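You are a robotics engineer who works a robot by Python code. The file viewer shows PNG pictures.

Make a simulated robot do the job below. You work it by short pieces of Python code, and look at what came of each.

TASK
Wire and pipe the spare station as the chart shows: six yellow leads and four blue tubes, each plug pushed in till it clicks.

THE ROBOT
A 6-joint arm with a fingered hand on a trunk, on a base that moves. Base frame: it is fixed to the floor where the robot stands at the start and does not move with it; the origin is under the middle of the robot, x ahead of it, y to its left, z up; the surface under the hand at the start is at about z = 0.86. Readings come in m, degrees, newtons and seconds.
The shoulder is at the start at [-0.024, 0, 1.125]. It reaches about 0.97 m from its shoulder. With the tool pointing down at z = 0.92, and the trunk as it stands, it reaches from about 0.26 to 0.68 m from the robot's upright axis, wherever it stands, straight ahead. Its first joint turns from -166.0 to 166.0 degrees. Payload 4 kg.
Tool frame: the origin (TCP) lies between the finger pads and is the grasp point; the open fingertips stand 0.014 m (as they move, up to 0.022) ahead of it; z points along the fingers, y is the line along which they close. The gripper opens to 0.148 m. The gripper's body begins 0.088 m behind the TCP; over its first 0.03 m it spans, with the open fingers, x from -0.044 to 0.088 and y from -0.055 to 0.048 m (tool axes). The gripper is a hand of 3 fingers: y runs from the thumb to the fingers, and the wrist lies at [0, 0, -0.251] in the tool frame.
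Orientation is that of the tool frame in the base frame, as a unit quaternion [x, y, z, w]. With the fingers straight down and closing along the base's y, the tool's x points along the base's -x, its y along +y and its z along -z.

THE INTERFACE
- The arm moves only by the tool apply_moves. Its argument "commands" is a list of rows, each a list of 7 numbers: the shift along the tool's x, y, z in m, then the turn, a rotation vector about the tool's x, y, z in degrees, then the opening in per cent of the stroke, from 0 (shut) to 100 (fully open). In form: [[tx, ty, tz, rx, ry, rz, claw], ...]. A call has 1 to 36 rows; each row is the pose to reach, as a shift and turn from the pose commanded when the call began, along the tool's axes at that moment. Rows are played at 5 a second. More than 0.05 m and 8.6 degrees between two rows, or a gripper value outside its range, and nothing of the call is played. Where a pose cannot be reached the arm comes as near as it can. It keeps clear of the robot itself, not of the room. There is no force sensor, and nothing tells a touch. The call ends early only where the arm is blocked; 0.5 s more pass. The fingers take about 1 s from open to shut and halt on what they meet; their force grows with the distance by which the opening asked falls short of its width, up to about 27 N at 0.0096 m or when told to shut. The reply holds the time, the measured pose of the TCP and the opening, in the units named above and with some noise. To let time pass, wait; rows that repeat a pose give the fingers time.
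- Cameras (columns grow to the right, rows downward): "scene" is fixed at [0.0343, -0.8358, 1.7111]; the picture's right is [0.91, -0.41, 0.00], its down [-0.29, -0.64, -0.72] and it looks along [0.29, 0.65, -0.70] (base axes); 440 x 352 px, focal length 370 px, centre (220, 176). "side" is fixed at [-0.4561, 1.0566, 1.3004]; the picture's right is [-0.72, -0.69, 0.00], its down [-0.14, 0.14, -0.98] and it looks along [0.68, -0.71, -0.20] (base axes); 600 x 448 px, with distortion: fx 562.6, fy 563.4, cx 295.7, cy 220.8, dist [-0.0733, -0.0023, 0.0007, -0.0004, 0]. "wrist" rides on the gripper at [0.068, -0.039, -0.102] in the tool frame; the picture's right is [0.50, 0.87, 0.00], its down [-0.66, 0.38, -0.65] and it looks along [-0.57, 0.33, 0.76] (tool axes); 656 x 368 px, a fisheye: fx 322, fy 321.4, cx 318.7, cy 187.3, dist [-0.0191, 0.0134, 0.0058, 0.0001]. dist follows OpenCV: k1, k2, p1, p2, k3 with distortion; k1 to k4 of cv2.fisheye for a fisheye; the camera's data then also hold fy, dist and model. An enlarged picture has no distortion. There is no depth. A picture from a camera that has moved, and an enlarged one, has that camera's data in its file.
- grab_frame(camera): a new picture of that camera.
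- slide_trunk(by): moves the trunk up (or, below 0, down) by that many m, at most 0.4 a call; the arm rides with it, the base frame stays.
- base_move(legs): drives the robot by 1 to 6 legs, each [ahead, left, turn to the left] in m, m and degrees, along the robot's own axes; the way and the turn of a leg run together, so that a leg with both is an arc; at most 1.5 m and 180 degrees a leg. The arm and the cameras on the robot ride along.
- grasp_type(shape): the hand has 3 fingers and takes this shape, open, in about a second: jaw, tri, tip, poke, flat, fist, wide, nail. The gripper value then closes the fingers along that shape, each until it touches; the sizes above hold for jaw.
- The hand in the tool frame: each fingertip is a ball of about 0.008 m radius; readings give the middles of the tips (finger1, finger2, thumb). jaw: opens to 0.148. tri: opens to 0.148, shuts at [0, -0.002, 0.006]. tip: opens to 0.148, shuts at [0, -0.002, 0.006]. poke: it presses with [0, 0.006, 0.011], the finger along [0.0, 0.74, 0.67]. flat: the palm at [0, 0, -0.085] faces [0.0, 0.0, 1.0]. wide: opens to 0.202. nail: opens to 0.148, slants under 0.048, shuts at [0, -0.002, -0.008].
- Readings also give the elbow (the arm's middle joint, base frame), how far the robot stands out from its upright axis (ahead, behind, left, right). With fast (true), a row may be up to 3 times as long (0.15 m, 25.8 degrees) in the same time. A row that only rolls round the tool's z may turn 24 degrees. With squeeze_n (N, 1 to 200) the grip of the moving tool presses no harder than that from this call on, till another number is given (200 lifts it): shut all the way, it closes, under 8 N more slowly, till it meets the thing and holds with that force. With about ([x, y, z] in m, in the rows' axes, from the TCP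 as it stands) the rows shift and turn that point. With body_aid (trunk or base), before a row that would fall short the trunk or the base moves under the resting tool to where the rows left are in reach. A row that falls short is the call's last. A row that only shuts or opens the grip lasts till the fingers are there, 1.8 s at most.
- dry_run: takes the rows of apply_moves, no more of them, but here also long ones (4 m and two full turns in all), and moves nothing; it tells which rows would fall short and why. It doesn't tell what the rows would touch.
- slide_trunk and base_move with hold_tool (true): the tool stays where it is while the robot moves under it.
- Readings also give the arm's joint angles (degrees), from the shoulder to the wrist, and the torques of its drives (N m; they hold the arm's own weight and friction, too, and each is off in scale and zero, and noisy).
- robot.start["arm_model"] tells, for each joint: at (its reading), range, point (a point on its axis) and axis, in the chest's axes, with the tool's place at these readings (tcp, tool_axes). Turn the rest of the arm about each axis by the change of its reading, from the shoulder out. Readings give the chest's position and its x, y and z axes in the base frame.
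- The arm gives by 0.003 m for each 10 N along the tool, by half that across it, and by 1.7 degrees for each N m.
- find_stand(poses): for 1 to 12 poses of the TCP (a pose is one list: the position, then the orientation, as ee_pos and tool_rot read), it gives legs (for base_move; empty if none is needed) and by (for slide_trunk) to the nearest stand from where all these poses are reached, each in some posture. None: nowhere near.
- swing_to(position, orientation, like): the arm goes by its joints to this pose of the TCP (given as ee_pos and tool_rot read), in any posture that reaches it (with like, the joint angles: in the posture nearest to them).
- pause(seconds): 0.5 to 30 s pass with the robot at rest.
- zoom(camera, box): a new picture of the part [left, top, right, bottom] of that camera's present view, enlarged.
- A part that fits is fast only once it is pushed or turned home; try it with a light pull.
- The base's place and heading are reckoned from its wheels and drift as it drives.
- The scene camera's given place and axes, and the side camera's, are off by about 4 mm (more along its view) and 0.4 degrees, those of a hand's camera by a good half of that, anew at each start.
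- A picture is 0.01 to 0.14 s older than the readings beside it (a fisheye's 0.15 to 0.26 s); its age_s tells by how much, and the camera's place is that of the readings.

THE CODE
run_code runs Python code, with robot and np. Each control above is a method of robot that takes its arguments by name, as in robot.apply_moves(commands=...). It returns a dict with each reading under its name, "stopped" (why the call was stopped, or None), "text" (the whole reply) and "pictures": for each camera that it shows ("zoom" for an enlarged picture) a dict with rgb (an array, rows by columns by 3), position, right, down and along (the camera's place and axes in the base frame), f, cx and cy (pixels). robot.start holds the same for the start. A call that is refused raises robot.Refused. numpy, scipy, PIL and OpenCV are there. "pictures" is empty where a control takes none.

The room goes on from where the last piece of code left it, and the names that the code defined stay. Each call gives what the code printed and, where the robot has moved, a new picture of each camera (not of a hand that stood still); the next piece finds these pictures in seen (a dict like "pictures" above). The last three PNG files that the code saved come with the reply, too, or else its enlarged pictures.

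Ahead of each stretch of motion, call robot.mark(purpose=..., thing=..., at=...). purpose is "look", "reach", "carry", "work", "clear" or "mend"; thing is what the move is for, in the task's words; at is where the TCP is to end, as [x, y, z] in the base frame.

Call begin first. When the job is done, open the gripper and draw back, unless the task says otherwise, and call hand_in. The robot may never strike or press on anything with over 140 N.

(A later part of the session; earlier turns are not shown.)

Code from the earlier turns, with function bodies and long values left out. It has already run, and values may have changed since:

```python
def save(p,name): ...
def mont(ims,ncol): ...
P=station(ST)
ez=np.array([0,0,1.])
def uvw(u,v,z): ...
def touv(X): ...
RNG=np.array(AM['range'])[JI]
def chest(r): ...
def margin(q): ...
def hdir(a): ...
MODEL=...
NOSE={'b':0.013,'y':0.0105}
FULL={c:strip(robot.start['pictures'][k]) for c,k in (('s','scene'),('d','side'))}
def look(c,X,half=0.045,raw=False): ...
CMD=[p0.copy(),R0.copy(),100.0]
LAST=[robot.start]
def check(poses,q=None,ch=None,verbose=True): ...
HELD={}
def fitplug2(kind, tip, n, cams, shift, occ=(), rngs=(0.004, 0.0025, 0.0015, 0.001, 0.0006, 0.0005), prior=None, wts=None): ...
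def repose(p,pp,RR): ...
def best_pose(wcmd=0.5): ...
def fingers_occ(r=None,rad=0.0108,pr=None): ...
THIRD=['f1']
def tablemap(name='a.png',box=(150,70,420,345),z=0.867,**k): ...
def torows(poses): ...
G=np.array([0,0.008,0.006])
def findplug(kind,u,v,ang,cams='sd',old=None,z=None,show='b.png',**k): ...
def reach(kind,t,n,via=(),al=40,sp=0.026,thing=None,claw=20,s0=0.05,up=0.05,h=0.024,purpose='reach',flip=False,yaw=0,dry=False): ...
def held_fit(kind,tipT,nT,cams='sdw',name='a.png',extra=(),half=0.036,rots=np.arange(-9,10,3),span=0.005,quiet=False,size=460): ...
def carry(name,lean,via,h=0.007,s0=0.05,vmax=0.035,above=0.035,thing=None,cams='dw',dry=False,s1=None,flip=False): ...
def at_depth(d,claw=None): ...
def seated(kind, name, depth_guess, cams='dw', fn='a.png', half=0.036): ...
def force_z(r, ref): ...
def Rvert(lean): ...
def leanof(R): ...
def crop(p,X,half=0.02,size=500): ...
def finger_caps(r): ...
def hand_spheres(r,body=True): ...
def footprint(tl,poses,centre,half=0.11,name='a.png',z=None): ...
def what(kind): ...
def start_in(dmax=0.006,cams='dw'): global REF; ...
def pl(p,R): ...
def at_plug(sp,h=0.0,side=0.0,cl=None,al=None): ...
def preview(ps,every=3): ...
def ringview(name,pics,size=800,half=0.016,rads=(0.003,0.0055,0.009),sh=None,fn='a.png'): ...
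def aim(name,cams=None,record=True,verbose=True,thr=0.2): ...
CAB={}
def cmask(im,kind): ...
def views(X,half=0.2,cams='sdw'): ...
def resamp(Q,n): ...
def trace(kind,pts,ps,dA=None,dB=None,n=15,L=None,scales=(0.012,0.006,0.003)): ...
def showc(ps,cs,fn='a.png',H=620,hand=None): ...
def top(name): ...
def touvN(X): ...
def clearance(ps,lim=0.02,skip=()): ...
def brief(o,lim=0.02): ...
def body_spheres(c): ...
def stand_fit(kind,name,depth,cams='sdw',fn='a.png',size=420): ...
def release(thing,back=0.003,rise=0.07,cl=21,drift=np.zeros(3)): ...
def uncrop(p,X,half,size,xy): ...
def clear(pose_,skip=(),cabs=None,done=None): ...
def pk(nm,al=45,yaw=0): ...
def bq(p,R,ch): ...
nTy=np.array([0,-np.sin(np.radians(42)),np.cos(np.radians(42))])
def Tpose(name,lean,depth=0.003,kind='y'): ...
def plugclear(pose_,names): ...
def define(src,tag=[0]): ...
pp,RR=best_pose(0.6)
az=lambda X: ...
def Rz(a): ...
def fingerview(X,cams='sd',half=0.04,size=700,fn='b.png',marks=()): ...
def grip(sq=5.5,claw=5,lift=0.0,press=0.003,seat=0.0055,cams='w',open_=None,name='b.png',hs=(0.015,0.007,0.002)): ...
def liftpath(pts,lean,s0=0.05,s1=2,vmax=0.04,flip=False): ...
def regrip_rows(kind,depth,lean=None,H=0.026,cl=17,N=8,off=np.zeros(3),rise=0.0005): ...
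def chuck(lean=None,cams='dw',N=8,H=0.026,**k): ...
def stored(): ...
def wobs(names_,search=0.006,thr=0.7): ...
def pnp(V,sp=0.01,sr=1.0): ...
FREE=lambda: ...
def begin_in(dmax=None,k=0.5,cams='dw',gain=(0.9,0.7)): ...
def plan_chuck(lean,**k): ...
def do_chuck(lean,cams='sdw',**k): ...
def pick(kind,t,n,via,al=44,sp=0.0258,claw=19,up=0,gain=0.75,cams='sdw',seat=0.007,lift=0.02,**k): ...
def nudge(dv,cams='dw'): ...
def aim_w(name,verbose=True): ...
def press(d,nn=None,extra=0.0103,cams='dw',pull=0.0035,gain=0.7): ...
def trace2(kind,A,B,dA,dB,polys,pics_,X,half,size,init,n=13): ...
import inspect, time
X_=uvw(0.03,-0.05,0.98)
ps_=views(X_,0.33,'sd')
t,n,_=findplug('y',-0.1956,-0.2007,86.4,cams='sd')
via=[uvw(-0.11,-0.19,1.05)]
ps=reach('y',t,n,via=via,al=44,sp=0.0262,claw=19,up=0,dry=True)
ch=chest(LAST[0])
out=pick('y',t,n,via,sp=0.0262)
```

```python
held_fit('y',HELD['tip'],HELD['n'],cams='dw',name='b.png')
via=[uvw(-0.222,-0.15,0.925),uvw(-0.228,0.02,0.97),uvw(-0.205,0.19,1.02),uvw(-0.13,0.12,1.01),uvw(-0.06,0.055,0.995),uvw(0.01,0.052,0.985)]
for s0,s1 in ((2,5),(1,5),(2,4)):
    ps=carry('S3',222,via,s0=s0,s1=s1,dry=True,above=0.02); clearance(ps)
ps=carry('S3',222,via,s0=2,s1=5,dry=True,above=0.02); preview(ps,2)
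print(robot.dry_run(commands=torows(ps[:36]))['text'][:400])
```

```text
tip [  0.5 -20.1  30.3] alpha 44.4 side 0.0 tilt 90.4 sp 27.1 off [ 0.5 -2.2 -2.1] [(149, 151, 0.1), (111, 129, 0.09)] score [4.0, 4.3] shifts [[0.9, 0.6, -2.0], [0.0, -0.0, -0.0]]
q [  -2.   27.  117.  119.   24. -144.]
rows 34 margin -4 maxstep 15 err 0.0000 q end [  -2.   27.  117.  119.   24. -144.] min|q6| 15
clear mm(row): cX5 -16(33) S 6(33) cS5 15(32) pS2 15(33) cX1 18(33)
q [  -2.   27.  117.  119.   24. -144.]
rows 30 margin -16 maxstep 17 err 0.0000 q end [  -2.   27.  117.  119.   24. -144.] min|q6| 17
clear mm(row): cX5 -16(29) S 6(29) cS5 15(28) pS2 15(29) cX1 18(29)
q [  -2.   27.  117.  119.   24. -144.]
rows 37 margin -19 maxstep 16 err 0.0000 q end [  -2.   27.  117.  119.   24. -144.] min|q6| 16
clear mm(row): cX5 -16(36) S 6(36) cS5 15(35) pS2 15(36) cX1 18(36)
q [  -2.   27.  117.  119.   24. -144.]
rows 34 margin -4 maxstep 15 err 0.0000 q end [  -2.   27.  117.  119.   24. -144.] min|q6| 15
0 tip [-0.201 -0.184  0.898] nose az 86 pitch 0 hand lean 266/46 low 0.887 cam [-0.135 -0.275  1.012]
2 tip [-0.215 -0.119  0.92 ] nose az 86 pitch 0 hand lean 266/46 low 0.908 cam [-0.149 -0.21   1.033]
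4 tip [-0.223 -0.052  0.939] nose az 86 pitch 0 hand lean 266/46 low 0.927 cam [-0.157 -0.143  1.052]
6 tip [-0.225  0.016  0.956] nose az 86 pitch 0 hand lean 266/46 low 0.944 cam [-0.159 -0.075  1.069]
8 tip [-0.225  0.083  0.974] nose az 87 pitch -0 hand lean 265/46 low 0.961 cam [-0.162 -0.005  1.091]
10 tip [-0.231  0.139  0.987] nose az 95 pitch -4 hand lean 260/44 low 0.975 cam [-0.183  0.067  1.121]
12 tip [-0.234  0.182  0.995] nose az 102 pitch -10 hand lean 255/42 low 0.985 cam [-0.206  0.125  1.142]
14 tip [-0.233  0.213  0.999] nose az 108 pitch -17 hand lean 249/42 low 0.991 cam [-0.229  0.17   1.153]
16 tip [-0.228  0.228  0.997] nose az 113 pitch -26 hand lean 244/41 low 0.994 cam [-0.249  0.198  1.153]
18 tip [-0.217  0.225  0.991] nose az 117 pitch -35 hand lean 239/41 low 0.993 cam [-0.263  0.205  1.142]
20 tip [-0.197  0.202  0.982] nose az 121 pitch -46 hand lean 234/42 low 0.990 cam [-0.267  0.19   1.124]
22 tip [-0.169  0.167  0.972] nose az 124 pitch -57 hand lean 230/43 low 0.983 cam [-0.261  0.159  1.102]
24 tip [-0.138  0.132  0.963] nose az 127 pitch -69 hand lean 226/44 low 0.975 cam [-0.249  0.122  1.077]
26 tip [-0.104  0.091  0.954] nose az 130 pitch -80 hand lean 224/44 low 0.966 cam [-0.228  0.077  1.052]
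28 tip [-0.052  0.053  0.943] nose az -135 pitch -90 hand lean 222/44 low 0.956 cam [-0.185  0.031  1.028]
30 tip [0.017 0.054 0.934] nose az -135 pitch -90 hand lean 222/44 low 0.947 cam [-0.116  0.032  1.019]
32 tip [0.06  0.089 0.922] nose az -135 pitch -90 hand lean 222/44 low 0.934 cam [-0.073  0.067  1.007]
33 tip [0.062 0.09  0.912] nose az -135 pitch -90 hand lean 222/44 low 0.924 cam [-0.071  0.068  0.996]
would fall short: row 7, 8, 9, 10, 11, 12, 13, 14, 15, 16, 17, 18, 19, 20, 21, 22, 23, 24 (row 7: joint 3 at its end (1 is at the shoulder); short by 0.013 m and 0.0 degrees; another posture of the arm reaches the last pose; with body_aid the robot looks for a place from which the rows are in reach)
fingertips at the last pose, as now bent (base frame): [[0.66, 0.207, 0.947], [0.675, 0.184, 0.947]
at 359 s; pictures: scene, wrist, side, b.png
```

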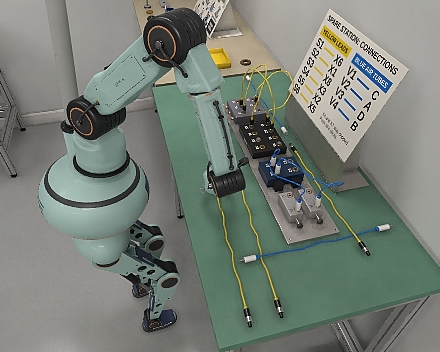

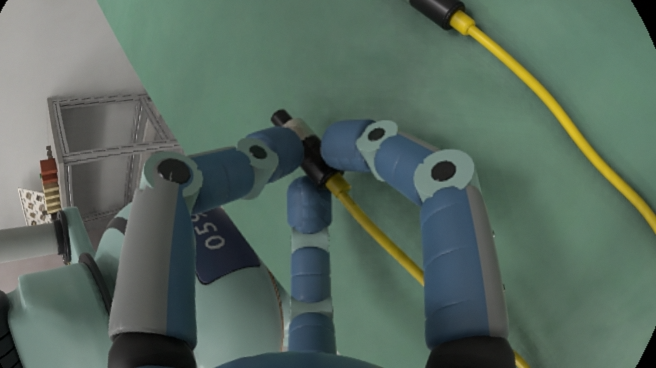

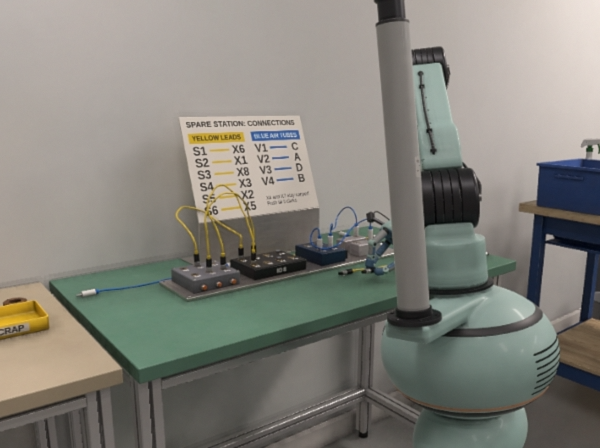

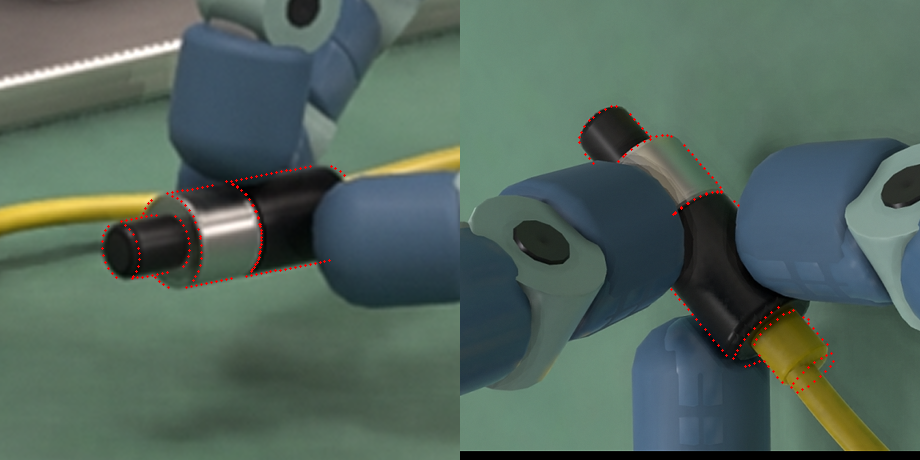

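```python
print(RNG)
for via in ([uvw(-0.208,-0.15,0.945),uvw(-0.19,0.0,1.04),uvw(-0.175,0.15,1.10),uvw(-0.12,0.12,1.05),uvw(-0.055,0.058,0.998),uvw(0.01,0.052,0.985)],
            [uvw(-0.205,-0.15,0.945),uvw(-0.175,0.0,1.05),uvw(-0.165,0.16,1.10),uvw(-0.11,0.12,1.05),uvw(-0.05,0.058,0.998),uvw(0.01,0.052,0.985)]):
  for s0,s1 in ((3,6),(2,6),(3,5),(2,5)):
    ps=carry('S3',222,via,s0=s0,s1=s1,dry=True,above=0.02); ok,qs,st=check(ps,verbose=False); print('   q3 max',qs[:,2].max().round(0),qs[:,2].argmax()); clearance(ps)
```

```text
[[-164.  164.]
 [ -84.  118.]
 [   2.  147.]
 [-164.  164.]
 [-115.  115.]
 [-172.  172.]]
q [  -2.   27.  117.  119.   24. -144.]
rows 37 margin 7 maxstep 13 err 0.0000 q end [  -2.   27.  117.  119.   24. -144.] min|q6| 23
   q3 max 140.0 6
clear mm(row): cX5 -16(36) S 6(36) cS5 15(35) pS2 15(36) cX1 18(36)
q [  -2.   27.  117.  119.   24. -144.]
rows 33 margin 5 maxstep 19 err 0.0000 q end [  -2.   27.  117.  119.   24. -144.] min|q6| 19
   q3 max 142.0 23
clear mm(row): cX5 -16(32) S 6(32) cS5 15(31) pS2 15(32) cX1 18(32)
q [  -2.   27.  117.  119.   24. -144.]
rows 39 margin 5 maxstep 14 err 0.0000 q end [  -2.   27.  117.  119.   24. -144.] min|q6| 22
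   q3 max 142.0 29
clear mm(row): cX5 -16(38) S 6(38) cS5 15(37) pS2 15(38) cX1 18(38)
q [  -2.   27.  117.  119.   24. -144.]
rows 35 margin 4 maxstep 22 err 0.0000 q end [  -2.   27.  117.  119.   24. -144.] min|q6| 14
   q3 max 143.0 25
clear mm(row): cX5 -16(34) S 6(34) cS5 15(33) pS2 15(34) cX1 18(34)
q [  -2.   27.  117.  119.   24. -144.]
rows 38 margin 9 maxstep 13 err 0.0000 q end [  -2.   27.  117.  119.   24. -144.] min|q6| 23
   q3 max 138.0 5
clear mm(row): cX5 -16(37) S 6(37) cS5 15(36) pS2 15(37) cX1 18(37)
q [  -2.   27.  117.  119.   24. -144.]
rows 33 margin 6 maxstep 19 err 0.0000 q end [  -2.   27.  117.  119.   24. -144.] min|q6| 18
   q3 max 141.0 24
clear mm(row): cX5 -16(32) S 6(32) cS5 15(31) pS2 15(32) cX1 18(32)
q [  -2.   27.  117.  119.   24. -144.]
rows 40 margin 6 maxstep 14 err 0.0000 q end [  -2.   27.  117.  119.   24. -144.] min|q6| 22
   q3 max 141.0 31
clear mm(row): cX5 -16(39) S 6(39) cS5 15(38) pS2 15(39) cX1 18(39)
q [  -2.   27.  117.  119.   24. -144.]
rows 35 margin 5 maxstep 21 err 0.0000 q end [  -2.   27.  117.  119.   24. -144.] min|q6| 14
   q3 max 142.0 26
clear mm(row): cX5 -16(34) S 6(34) cS5 15(33) pS2 15(34) cX1 18(34)
at 359 s; pictures: none, as the robot has not moved
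```

```python
via=[uvw(-0.208,-0.15,0.945),uvw(-0.19,0.0,1.04),uvw(-0.175,0.15,1.10),uvw(-0.12,0.12,1.05),uvw(-0.055,0.058,0.998),uvw(0.01,0.052,0.985)]
ps=carry('S3',222,via,s0=3,s1=6,dry=True,above=0.02,vmax=0.038,h=0.008)
r=carry('S3',222,via,s0=3,s1=6,above=0.02,vmax=0.038,h=0.008,cams='dw')
if r:
    ew=aim_w('S3')
    showc(views(uvw(-0.03,0.0,0.96),0.28,'sd'),[],'b.png',H=800)
```

```text
q [  -2.   27.  117.  118.   24. -143.]
rows 36 margin 7 maxstep 13 err 0.0000 q end [  -2.   27.  117.  118.   24. -143.] min|q6| 23
q [  -2.   27.  117.  118.   24. -143.]
rows 36 margin 7 maxstep 13 err 0.0000 q end [  -2.   27.  117.  118.   24. -143.] min|q6| 23
t 366.4 stop None uvz [0.0565 0.0847 0.9471] err(world mm) [-0.8 -0.2 -1.2] rot [-0.08  0.24 -0.03] gap 0.0153
  tips [[12.3, 4.6, 5.0], [-13.8, 4.4, 5.4], [0.3, -10.7, 3.0]] q [-2.3, 26.7, 0.0, 117.4, 118.3, 23.4, -143.4] tq [-0.32, -18.24, -0.04, -4.55, 0.26, 0.69, 0.02]
tip [  1.9 -18.5  33.6] alpha 40.7 side 2.6 tilt 4.4 sp 28.3 off [ 0.2 -1.6 -1.4] [(71, 100, 0.06), (100, 112, 0.05)] score [3.4, 2.7] shifts [[0.8, 1.0, -0.4], [0.0, -0.0, -0.0]]
[('d', 0.43, [-0.1, -0.2, -0.0], [2.5, 3.9, 5.8]), ('w', 0.57, [-0.3, -0.5, -0.4], [1.8, 3.2, 6.6])]
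tip - socket (u,v,z mm) [2.34 3.76 5.78] sd [0.47 0.28 0.31]
true-reading [0. 0. 0.] [0. 0. 0.] rms 0.0 n 0
by sockets [] tip - socket (u,v,z) [0.58 2.56 5.76]
at 368 s; pictures: scene, wrist, side, a.png, b.png
```

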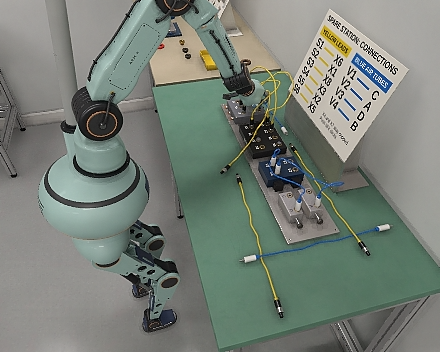

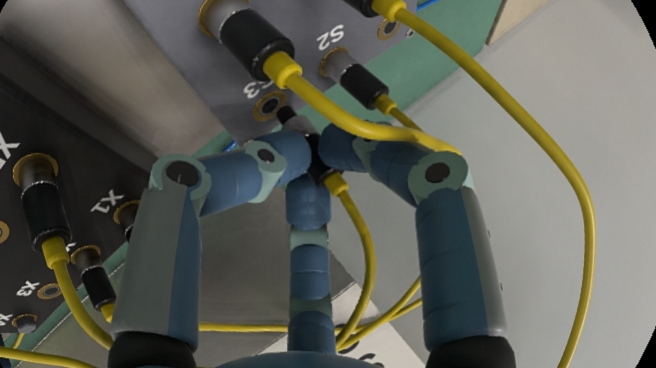

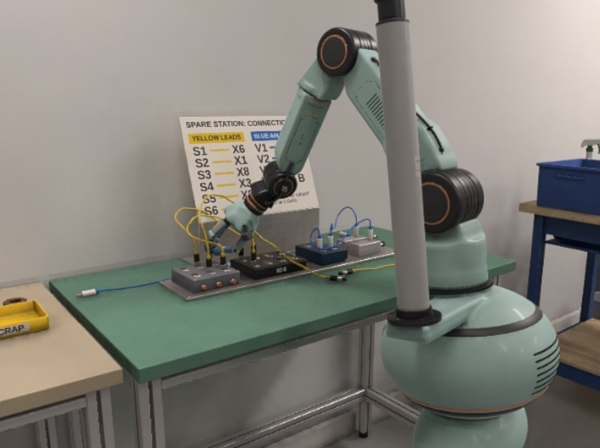

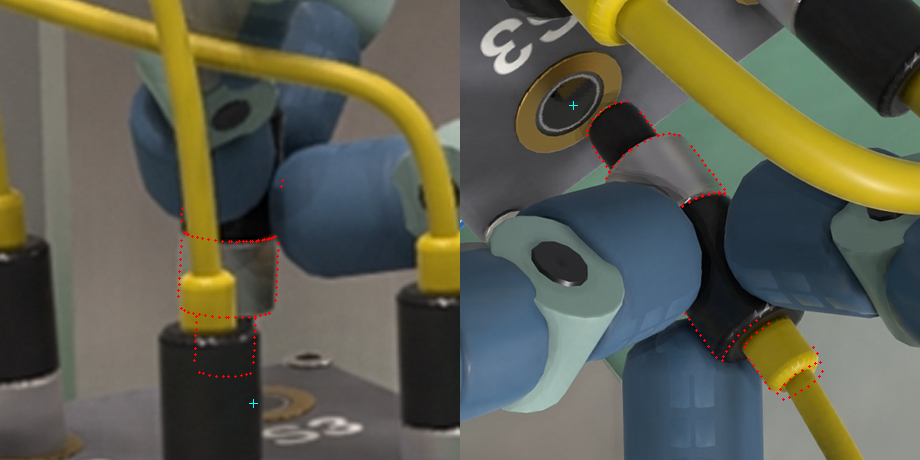

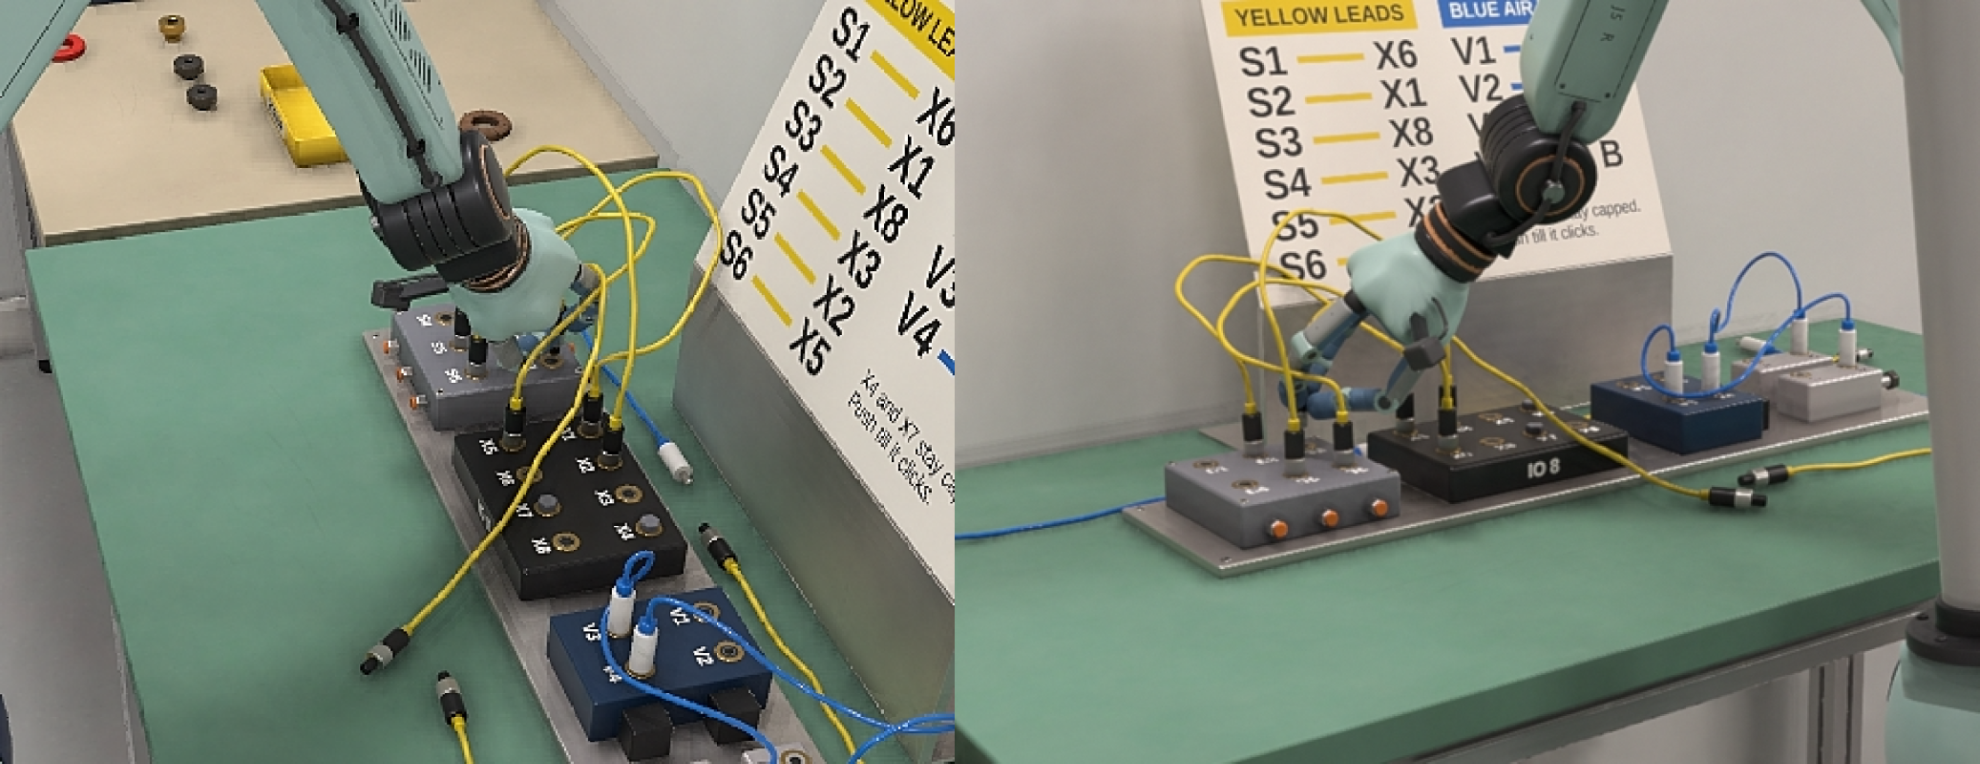

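```python
held_fit('y',HELD['tip'],HELD['n'],cams='sdw',extra=[P['S3']],size=620,half=0.03,rots=(-2,0,2),span=0.002); e=aim('S3')
```

```text
tip [  2.1 -18.3  33.7] alpha 40.2 side 2.8 tilt 5.0 sp 28.2 off [ 0.2 -1.7 -1.5] [(67, 101, 0.01), (73, 102, 0.1), (102, 115, 0.09)] score [4.2, 3.0, 2.7] shifts [[1.5, -0.8, -0.3], [0.6, 0.7, -0.4], [0.0, -0.0, -0.0]]
[('s', 0.65, [0.5, -0.4, -0.1], [2.6, 2.5, 6.2]), ('d', 0.42, [-0.2, -0.2, -0.1], [2.4, 3.9, 6.0]), ('w', 0.58, [-0.3, -0.4, -0.4], [1.9, 3.4, 6.8])]
tip - socket (u,v,z mm) [2.44 3.7  5.73] sd [0.17 0.18 0.17]
at 368 s; pictures: a.png
```

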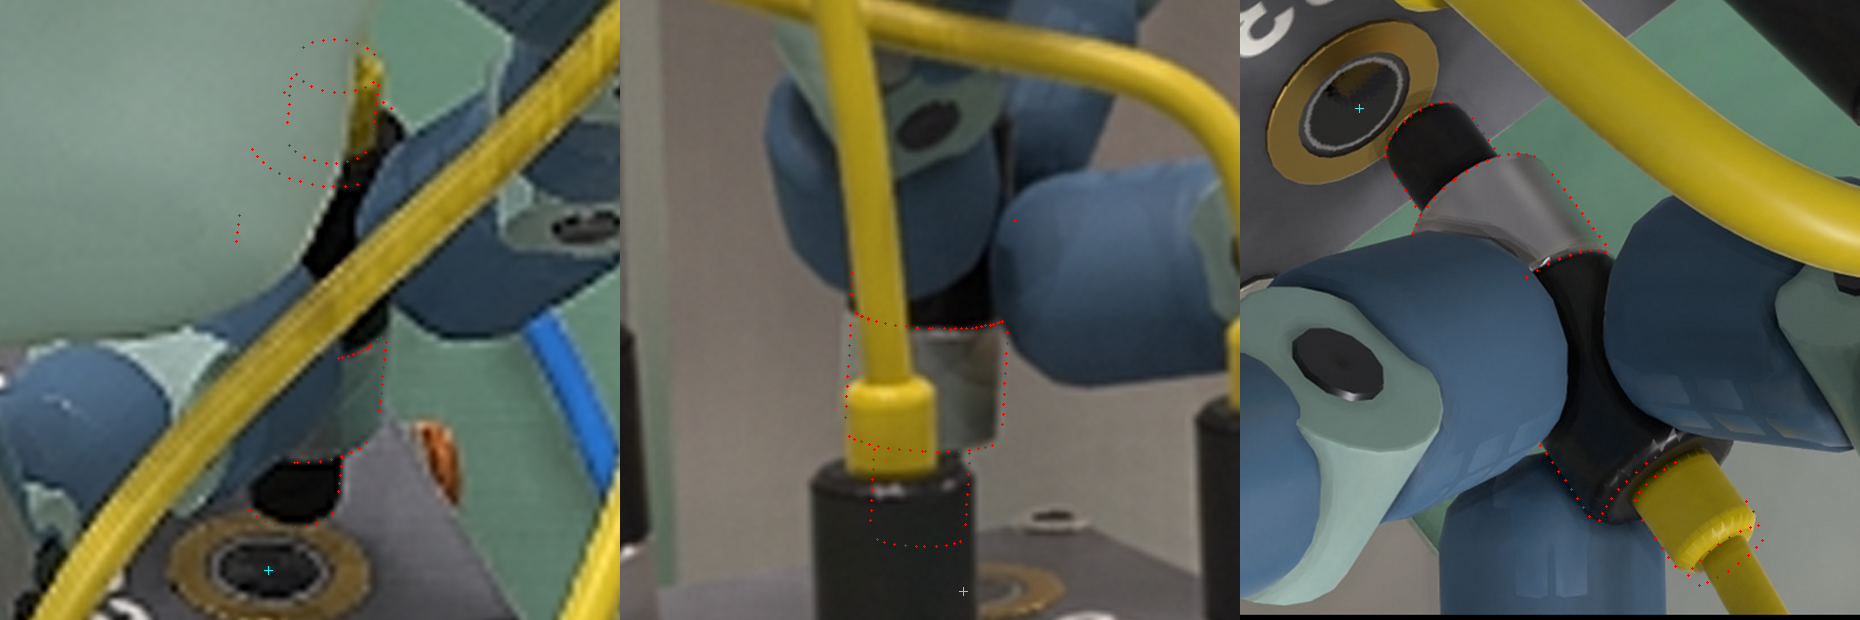

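```python
HELD['e']=e; HELD['name']='S3'
d,nn=begin_in(dmax=0.0063,cams='sdw',k=0.7,gain=(0.92,0.92))
print(d,nn)
for L_,N_ in ((240,12),(240,14),(230,14),(250,12)):
    print(L_,N_); plan_chuck(L_,N=N_)
```

```text
rows 7 margin 28 maxstep 4 err 0.0000 q end [  -3.   28.  117.  119.   20. -144.] min|q6| 19
t 369.5 stop None uvz [0.0553 0.0844 0.9386] err(world mm) [0.1 0.7 2.1] rot [ 0.18  0.03 -0.08] gap 0.0126
  tips [[11.7, 5.3, 4.9], [-13.3, 5.4, 6.3], [0.0, -8.8, 2.9]] q [-3.4, 27.2, 0.0, 116.6, 117.9, 19.7, -143.5] tq [-0.41, -15.1, 0.24, -3.48, 0.11, 0.04, -0.06]
force [-0.8  0.1  4.6]
tip [  2.8 -19.1  31. ] alpha 44.5 side 4.2 tilt 3.8 sp 26.9 off [ 0.1 -1.3 -1.3] [(74, 103, 0.02), (70, 100, 0.1), (109, 121, 0.08)] score [3.3, 2.8, 3.2] shifts [[2.5, -0.7, 1.2], [1.5, 1.8, 1.1], [0.0, -0.0, 0.0]]
[('s', 0.32, [0.6, -0.6, -0.3], [-1.3, -0.3, -1.6]), ('d', 0.42, [-0.2, -0.3, -0.1], [-1.5, 1.8, -1.9]), ('w', 0.28, [-0.9, 0.0, -1.5], [-2.3, -0.2, -1.6])]
tip - socket (u,v,z mm) [-0.14  0.1  -2.66] sd [0.31 0.22 0.24]
depth 2.69 top leans (u,v deg) [ 3.7 -0.1] [(66, 100, 0.01), (67, 100, 0.1), (109, 114, 0.08)] [[-0.0, 0.0, -0.0], [0.0, 0.0, 0.0], [-0.6, 0.0, -1.8]]
0.002687821953126446 [-0.06412097  0.01283364 -0.99785961]
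240 12
g0 [-0.9  9.3  5. ] h0 27.9
rows 13 margin 28 maxstep 22 err 0.0000 q end [-11.  39.  78.  -2.  56. -39.] min|q6| 15
clear mm(row): cX5 -32(10) cS5 -28(7) S 4(0) pS2 4(14) cX1 9(8) pX5 20(0)
240 14
g0 [-0.9  9.3  5. ] h0 27.9
rows 15 margin 28 maxstep 20 err 0.0000 q end [-11.  39.  78.  -2.  56. -39.] min|q6| 15
clear mm(row): cX5 -32(12) cS5 -28(9) S 4(0) pS2 4(16) cX1 9(9) pX5 20(0)
230 14
g0 [-0.9  9.3  5. ] h0 27.9
rows 15 margin 28 maxstep 21 err 0.0000 q end [-11.  39.  78.  -2.  56. -29.] min|q6| 14
clear mm(row): cX5 -32(12) cS5 -28(9) pS2 -2(16) cX1 3(16) S 4(0) pX5 20(0)
250 12
g0 [-0.9  9.3  5. ] h0 27.9
rows 13 margin 28 maxstep 22 err 0.0000 q end [-11.  39.  78.  -2.  56. -49.] min|q6| 16
clear mm(row): cX5 -33(10) cS5 -28(7) S 4(0) pS2 7(5) cX1 12(5) pX5 20(0)
at 370 s; pictures: scene, wrist, side, a.png
```

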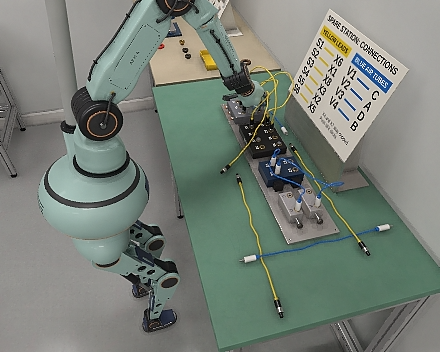

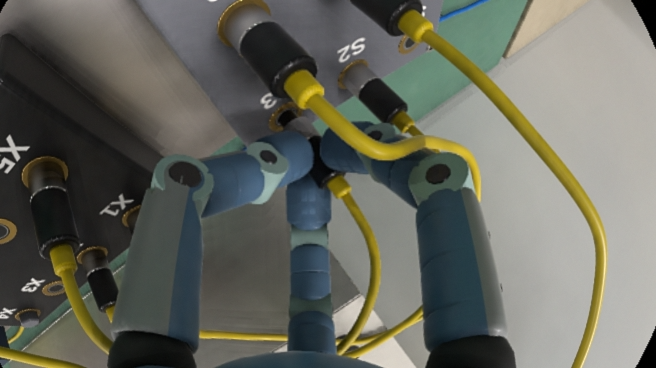

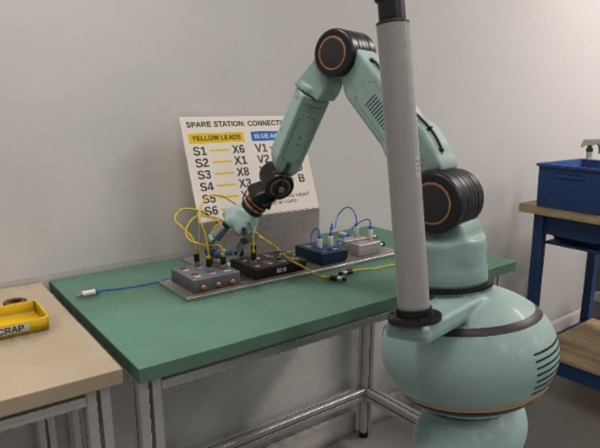

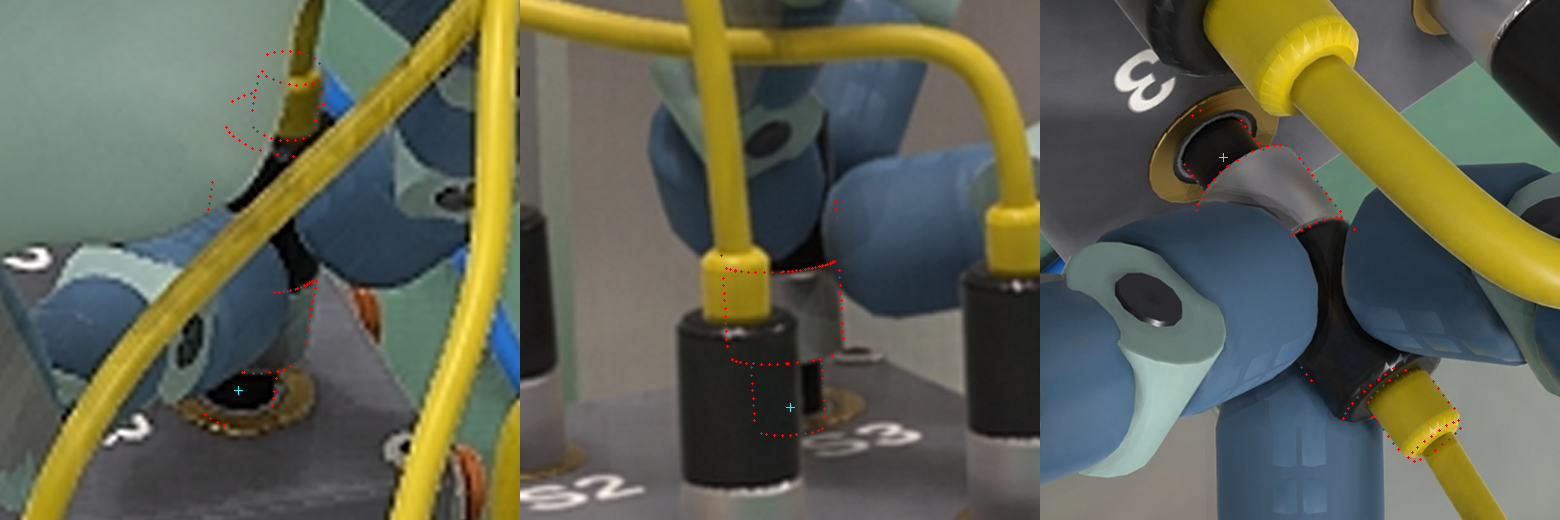

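```python
X_=uvw(0.06,0.06,0.99)
vs=views(X_,0.16,'sdw')
showc(vs,[],'a.png',H=700)
```

```text
at 370 s; pictures: a.png
```

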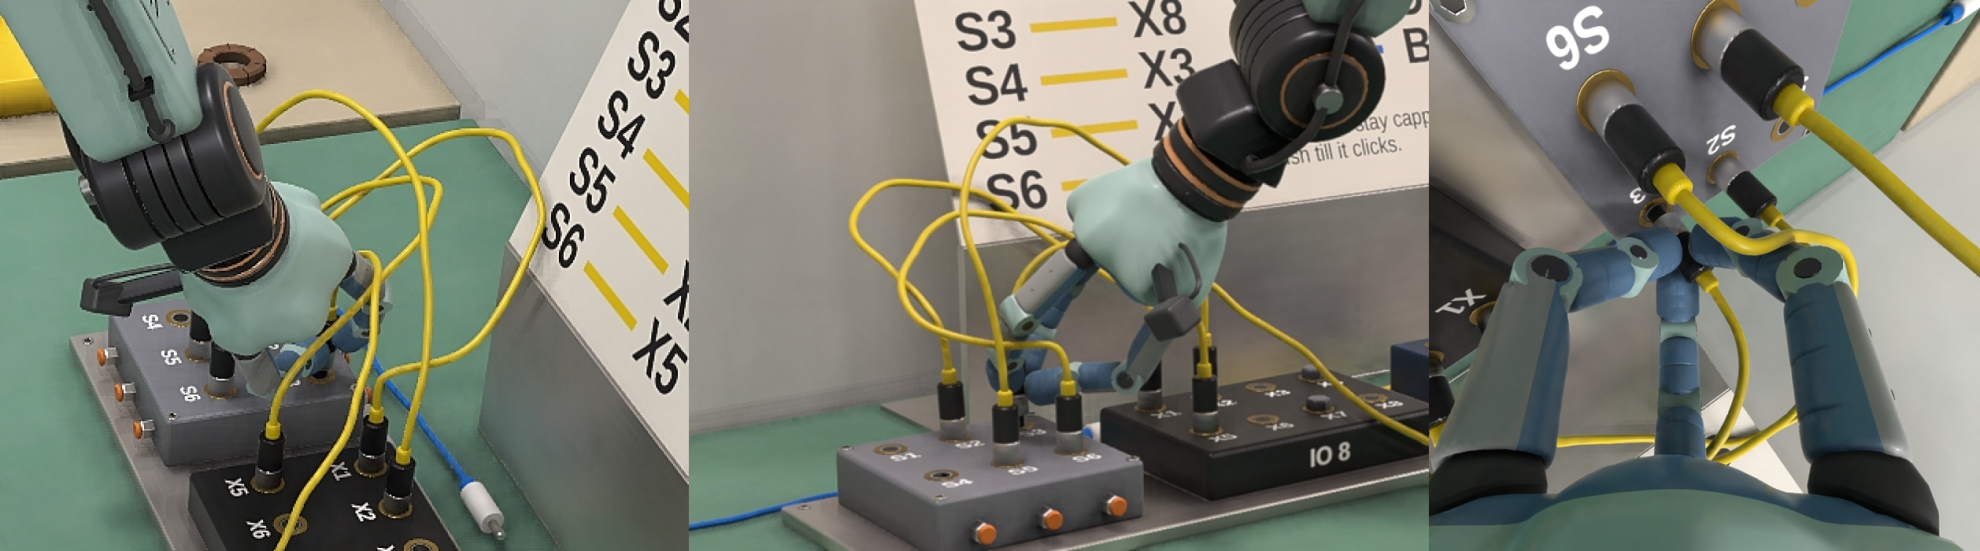

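```python
_rr0=regrip_rows
define('''
def regrip_rows(kind,depth,lean=None,N=8,jmax=11.0,**k):
    ps=_rr0(kind,depth,lean=lean,N=60,**k); ok,qs,st=check(ps,verbose=False)
    c=np.r_[0,np.cumsum([max(np.abs(qs[i+1]-qs[i]).max()/jmax,np.degrees(Rot.from_matrix(ps[i+1][1]@ps[i][1].T).magnitude())/7.3,N/60) for i in range(60)])]
    n=int(np.ceil(c[-1]-1e-6)); out=[ps[0]]
    for j in range(1,n+1):
        x=np.interp(c[-1]*j/n,c,np.arange(61)); i=min(int(x),59); f=x-i; out.append((ps[i][0]*(1-f)+ps[i+1][0]*f,slerpR(ps[i][1],ps[i+1][1],f),ps[i][2]))
    return out
''')
ok,b_=plan_chuck(240,N=9,cl=16.5)
if ok:
    d,nn=do_chuck(240,N=9,cl=16.5,cams='sdw')
    showc(views(X_,0.16,'sdw'),[],'b.png',H=700)
```

```text
g0 [-0.9  9.3  5. ] h0 27.9
rows 15 margin 28 maxstep 11 err 0.0000 q end [-11.  39.  78.  -2.  56. -39.] min|q6| 15
clear mm(row): cX5 -32(13) cS5 -28(10) S 4(0) pS2 4(16) cX1 10(11) pX5 20(0)
g0 [-0.9  9.3  5. ] h0 27.9
rows 15 margin 28 maxstep 11 err 0.0000 q end [-11.  39.  78.  -2.  56. -39.] min|q6| 15
t 372.8 stop None uvz [0.0633 0.0898 0.9428] err(world mm) [ 2.   0.6 -0.4] rot [ 0.07 -0.15  0.04] gap 0.0255
  tips [[17.5, 8.9, 6.1], [-17.5, 9.6, 4.6], [0.2, -20.4, 6.4]] q [-11.2, 38.6, 0.0, 78.4, -1.7, 55.3, -38.7] tq [-1.43, -22.78, 0.12, -7.44, 0.16, -0.18, 0.12]
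t 374.6 stop None uvz [0.063  0.0899 0.9425] err(world mm) [ 1.7  0.7 -0.7] rot [ 0.14 -0.29 -0.06] gap 0.0043
  tips [[8.7, 4.8, 6.1], [-10.1, 5.0, 5.6], [0.9, -8.7, 5.1]] q [-11.2, 38.6, 0.0, 78.4, -1.7, 55.2, -38.7] tq [-0.97, -22.15, 0.05, -7.66, 0.09, 0.02, 0.06]
depth 2.50 top leans (u,v deg) [-0.3 -2.7] [(56, 69, 0.04), (37, 123, 0.11), (32, 79, 0.1)] [[-0.0, -0.0, -0.0], [0.0, 0.0, 0.0], [-0.2, 0.7, -0.5]]
at 379 s; pictures: scene, wrist, side, a.png, b.png
```

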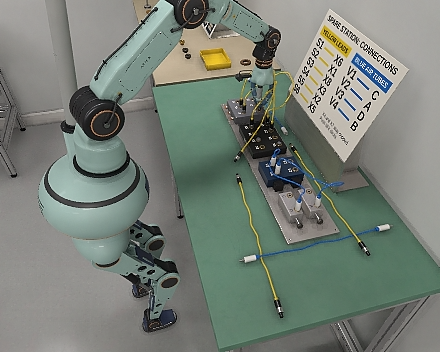

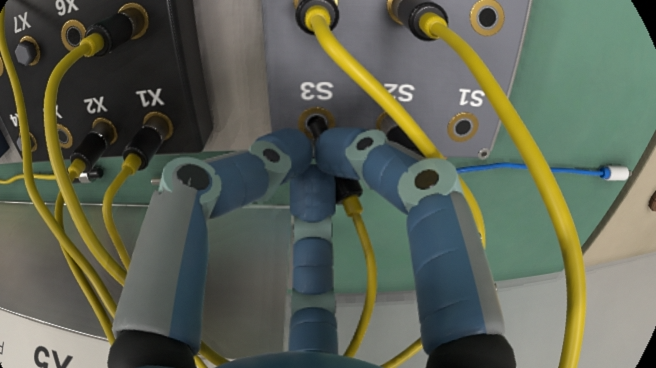

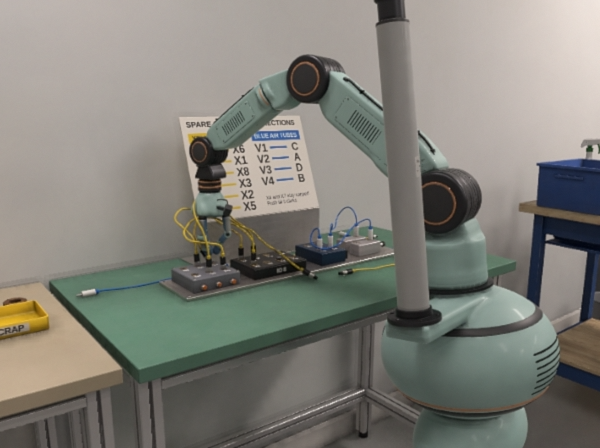

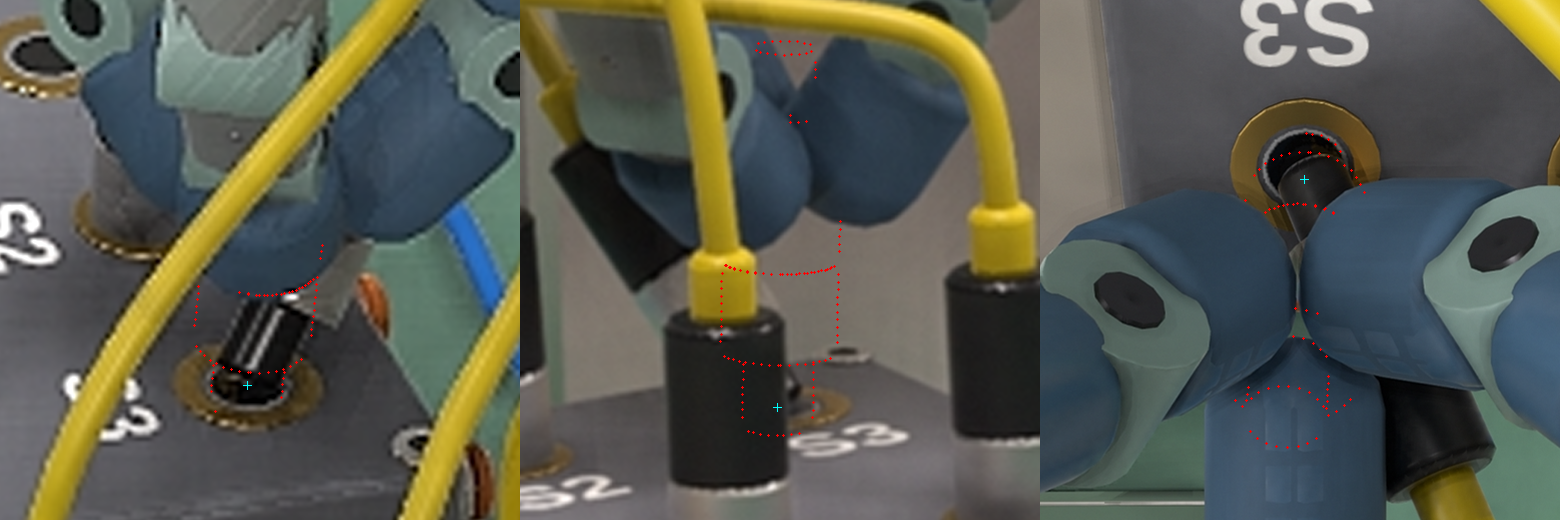

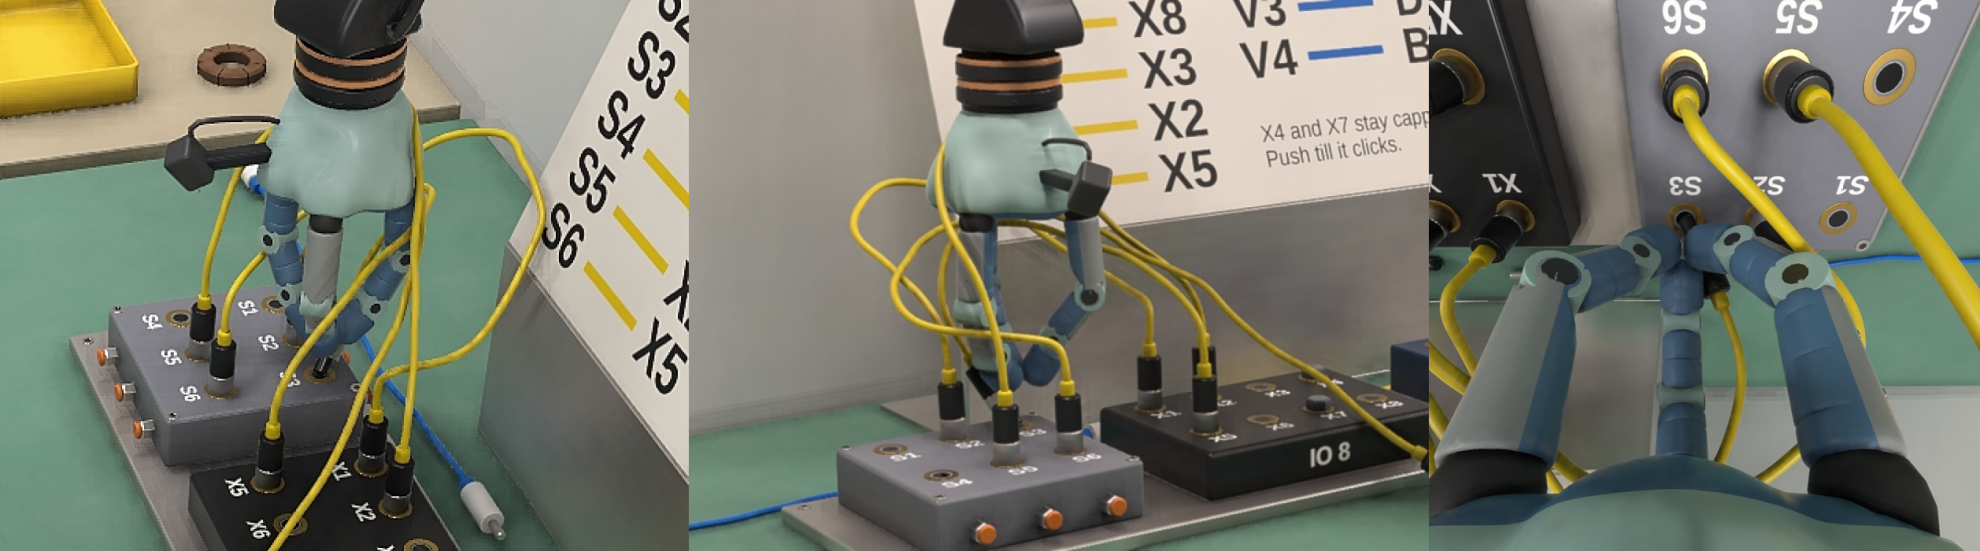

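```python
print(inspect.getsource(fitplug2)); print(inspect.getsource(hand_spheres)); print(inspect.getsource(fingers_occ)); print(MODEL['y'] if isinstance(MODEL,dict) else MODEL, NOSE, FULL)
pp,RR=best_pose(0.6); X_=P['S3']+ez*0.022+hdir(50)*0.012
pics3=[look('s',X_,0.04),look('d',X_,0.04),repose(look('w',X_,0.04),pp,RR)]
save(mont([crop(p,X_,0.04,640) for p in pics3],3),'a.png')
```

```text
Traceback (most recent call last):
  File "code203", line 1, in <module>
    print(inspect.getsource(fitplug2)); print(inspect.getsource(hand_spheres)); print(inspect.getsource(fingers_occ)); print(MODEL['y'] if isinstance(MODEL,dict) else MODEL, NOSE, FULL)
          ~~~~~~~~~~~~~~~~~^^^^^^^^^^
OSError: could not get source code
at 379 s; pictures: none, as the robot has not moved
```

```python
print(MODEL, NOSE, FULL, THIRD)
print((hand_spheres(0.02)*1000).round(1))
pp,RR=best_pose(0.6); X_=P['S3']+ez*0.022+hdir(50)*0.012
pics3=[look('s',X_,0.04),look('d',X_,0.04),repose(look('w',X_,0.04),pp,RR)]
save(mont([crop(p,X_,0.04,640) for p in pics3],3),'a.png')
occ=fingers_occ(pr=(pp,RR)); print(len(occ),occ[0])
```

```text
{'b': [(0.003, 0.0, 0.0133), (0.0075, 0.0133, 0.045), (0.0055, 0.045, 0.0524)], 'y': [(0.0045, 0.0, 0.01), (0.0074, 0.01, 0.022), (0.0075, 0.022, 0.042), (0.004, 0.042, 0.05)]} {'b': 0.0133, 'y': 0.01} {'s': {'position': array([ 0.0343, -0.8358,  1.7111]), 'right': array([ 0.9121, -0.41  ,  0.    ]), 'down': array([-0.2858, -0.6357, -0.7171]), 'along': array([ 0.294,  0.654, -0.697]), 'f': 369.8, 'cx': 220.0, 'cy': 176.0, 'age_s': 0.05}, 'd': {'position': array([-0.4561,  1.0566,  1.3004]), 'right': array([-0.7202, -0.6938,  0.    ]), 'down': array([-0.1381,  0.1433, -0.98  ]), 'along': array([ 0.6799, -0.7058, -0.199 ]), 'f': 562.6, 'cx': 295.7, 'cy': 220.8, 'fy':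 563.4, 'dist': array([-0.0733, -0.0023,  0.0007, -0.0004,  0.    ]), 'model': 'radial', 'age_s': 0.054}} ['t']
[[  19.5   11.2    5.5    9.5]
 [  23.5   13.6    0.9    9.5]
 [  27.6   15.9   -3.8    9.5]
 [  31.6   18.2   -8.4    9.5]
 [  31.6   18.2   -8.4    9.5]
 [  33.3   19.2  -12.9    9.5]
 [  35.    20.2  -17.4    9.5]
 [  36.6   21.2  -21.9    9.5]
 [  38.3   22.1  -26.5    9.5]
 [  40.    23.1  -31.     9.5]
 [  41.7   24.1  -35.5    9.5]
 [  43.4   25.   -40.     9.5]
 [  43.4   25.   -40.    10.5]
 [  42.4   24.5  -44.2   10.5]
 [  41.5   24.   -48.5   10.5]
 [  40.6   23.4  -52.7   10.5]
 [  39.6   22.9  -56.9   10.5]
 [  38.7   22.3  -61.2   10.5]
 [  37.7   21.8  -65.4   10.5]
 [  36.8   21.2  -69.6   10.5]
 [  35.9   20.7  -73.8   10.5]
 [  34.9   20.2  -78.1   10.5]
 [  34.    19.6  -82.3   10.5]
 [  33.1   19.1  -86.5   10.5]
 [  32.1   18.5  -90.8   10.5]
 [  31.2   18.   -95.    10.5]
 [ -19.5   11.2    5.5    9.5]
 [ -23.5   13.6    0.9    9.5]
 [ -27.6   15.9   -3.8    9.5]
 [ -31.6   18.2   -8.4    9.5]
 [ -31.6   18.2   -8.4    9.5]
 [ -33.3   19.2  -12.9    9.5]
 [ -35.    20.2  -17.4    9.5]
 [ -36.6   21.2  -21.9    9.5]
 [ -38.3   22.1  -26.5    9.5]
 [ -40.    23.1  -31.     9.5]
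 [ -41.7   24.1  -35.5    9.5]
 [ -43.4   25.   -40.     9.5]
 [ -43.4   25.   -40.    10.5]
 [ -42.4   24.5  -44.2   10.5]
 [ -41.5   24.   -48.5   10.5]
 [ -40.6   23.4  -52.7   10.5]
 [ -39.6   22.9  -56.9   10.5]
 [ -38.7   22.3  -61.2   10.5]
 [ -37.7   21.8  -65.4   10.5]
 [ -36.8   21.2  -69.6   10.5]
 [ -35.9   20.7  -73.8   10.5]
 [ -34.9   20.2  -78.1   10.5]
 [ -34.    19.6  -82.3   10.5]
 [ -33.1   19.1  -86.5   10.5]
 [ -32.1   18.5  -90.8   10.5]
 [ -31.2   18.   -95.    10.5]
 [   0.   -22.5    5.5    9.5]
 [   0.   -24.8    0.9    9.5]
 [   0.   -27.1   -3.8    9.5]
 [   0.   -29.4   -8.4    9.5]
 [   0.   -31.7  -13.     9.5]
 [   0.   -31.7  -13.     9.5]
 [   0.   -34.1  -16.9    9.5]
 [   0.   -36.5  -20.7    9.5]
 [   0.   -39.   -24.6    9.5]
 [   0.   -41.4  -28.5    9.5]
 [   0.   -43.8  -32.4    9.5]
 [   0.   -46.2  -36.2    9.5]
 [   0.   -48.7  -40.1    9.5]
 [   0.   -51.1  -44.     9.5]
 [   0.   -51.1  -44.    10.5]
 [   0.   -49.8  -48.2   10.5]
 [   0.   -48.6  -52.5   10.5]
 [   0.   -47.3  -56.7   10.5]
 [   0.   -46.1  -61.    10.5]
 [   0.   -44.8  -65.2   10.5]
 [   0.   -43.5  -69.5   10.5]
 [   0.   -42.3  -73.8   10.5]
 [   0.   -41.   -78.    10.5]
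 [   0.   -39.8  -82.2   10.5]
 [   0.   -38.5  -86.5   10.5]
 [   0.   -37.3  -90.8   10.5]
 [   0.   -36.   -95.    10.5]
 [  34.     0.  -103.    16. ]
 [  29.4   17.  -103.    16. ]
 [  17.    29.4 -103.    16. ]
 [   0.    34.  -103.    16. ]
 [ -17.    29.4 -103.    16. ]
 [ -29.4   17.  -103.    16. ]
 [ -34.     0.  -103.    16. ]
 [ -29.4  -17.  -103.    16. ]
 [ -17.   -29.4 -103.    16. ]
 [  -0.   -34.  -103.    16. ]
 [  17.   -29.4 -103.    16. ]
 [  29.4  -17.  -103.    16. ]
 [   0.     0.  -125.    40. ]
 [   0.     0.  -160.    33. ]
 [   0.     0.  -200.    40. ]
 [   0.     0.  -251.    60. ]
 [  73.   -42.  -110.    21. ]
 [  50.   -29.  -112.     8. ]]
9 (array([0.66173795, 0.20912183, 0.93883511]), array([0.65692557, 0.22222562, 0.95843803]), 0.0108)
at 383 s; pictures: a.png
```

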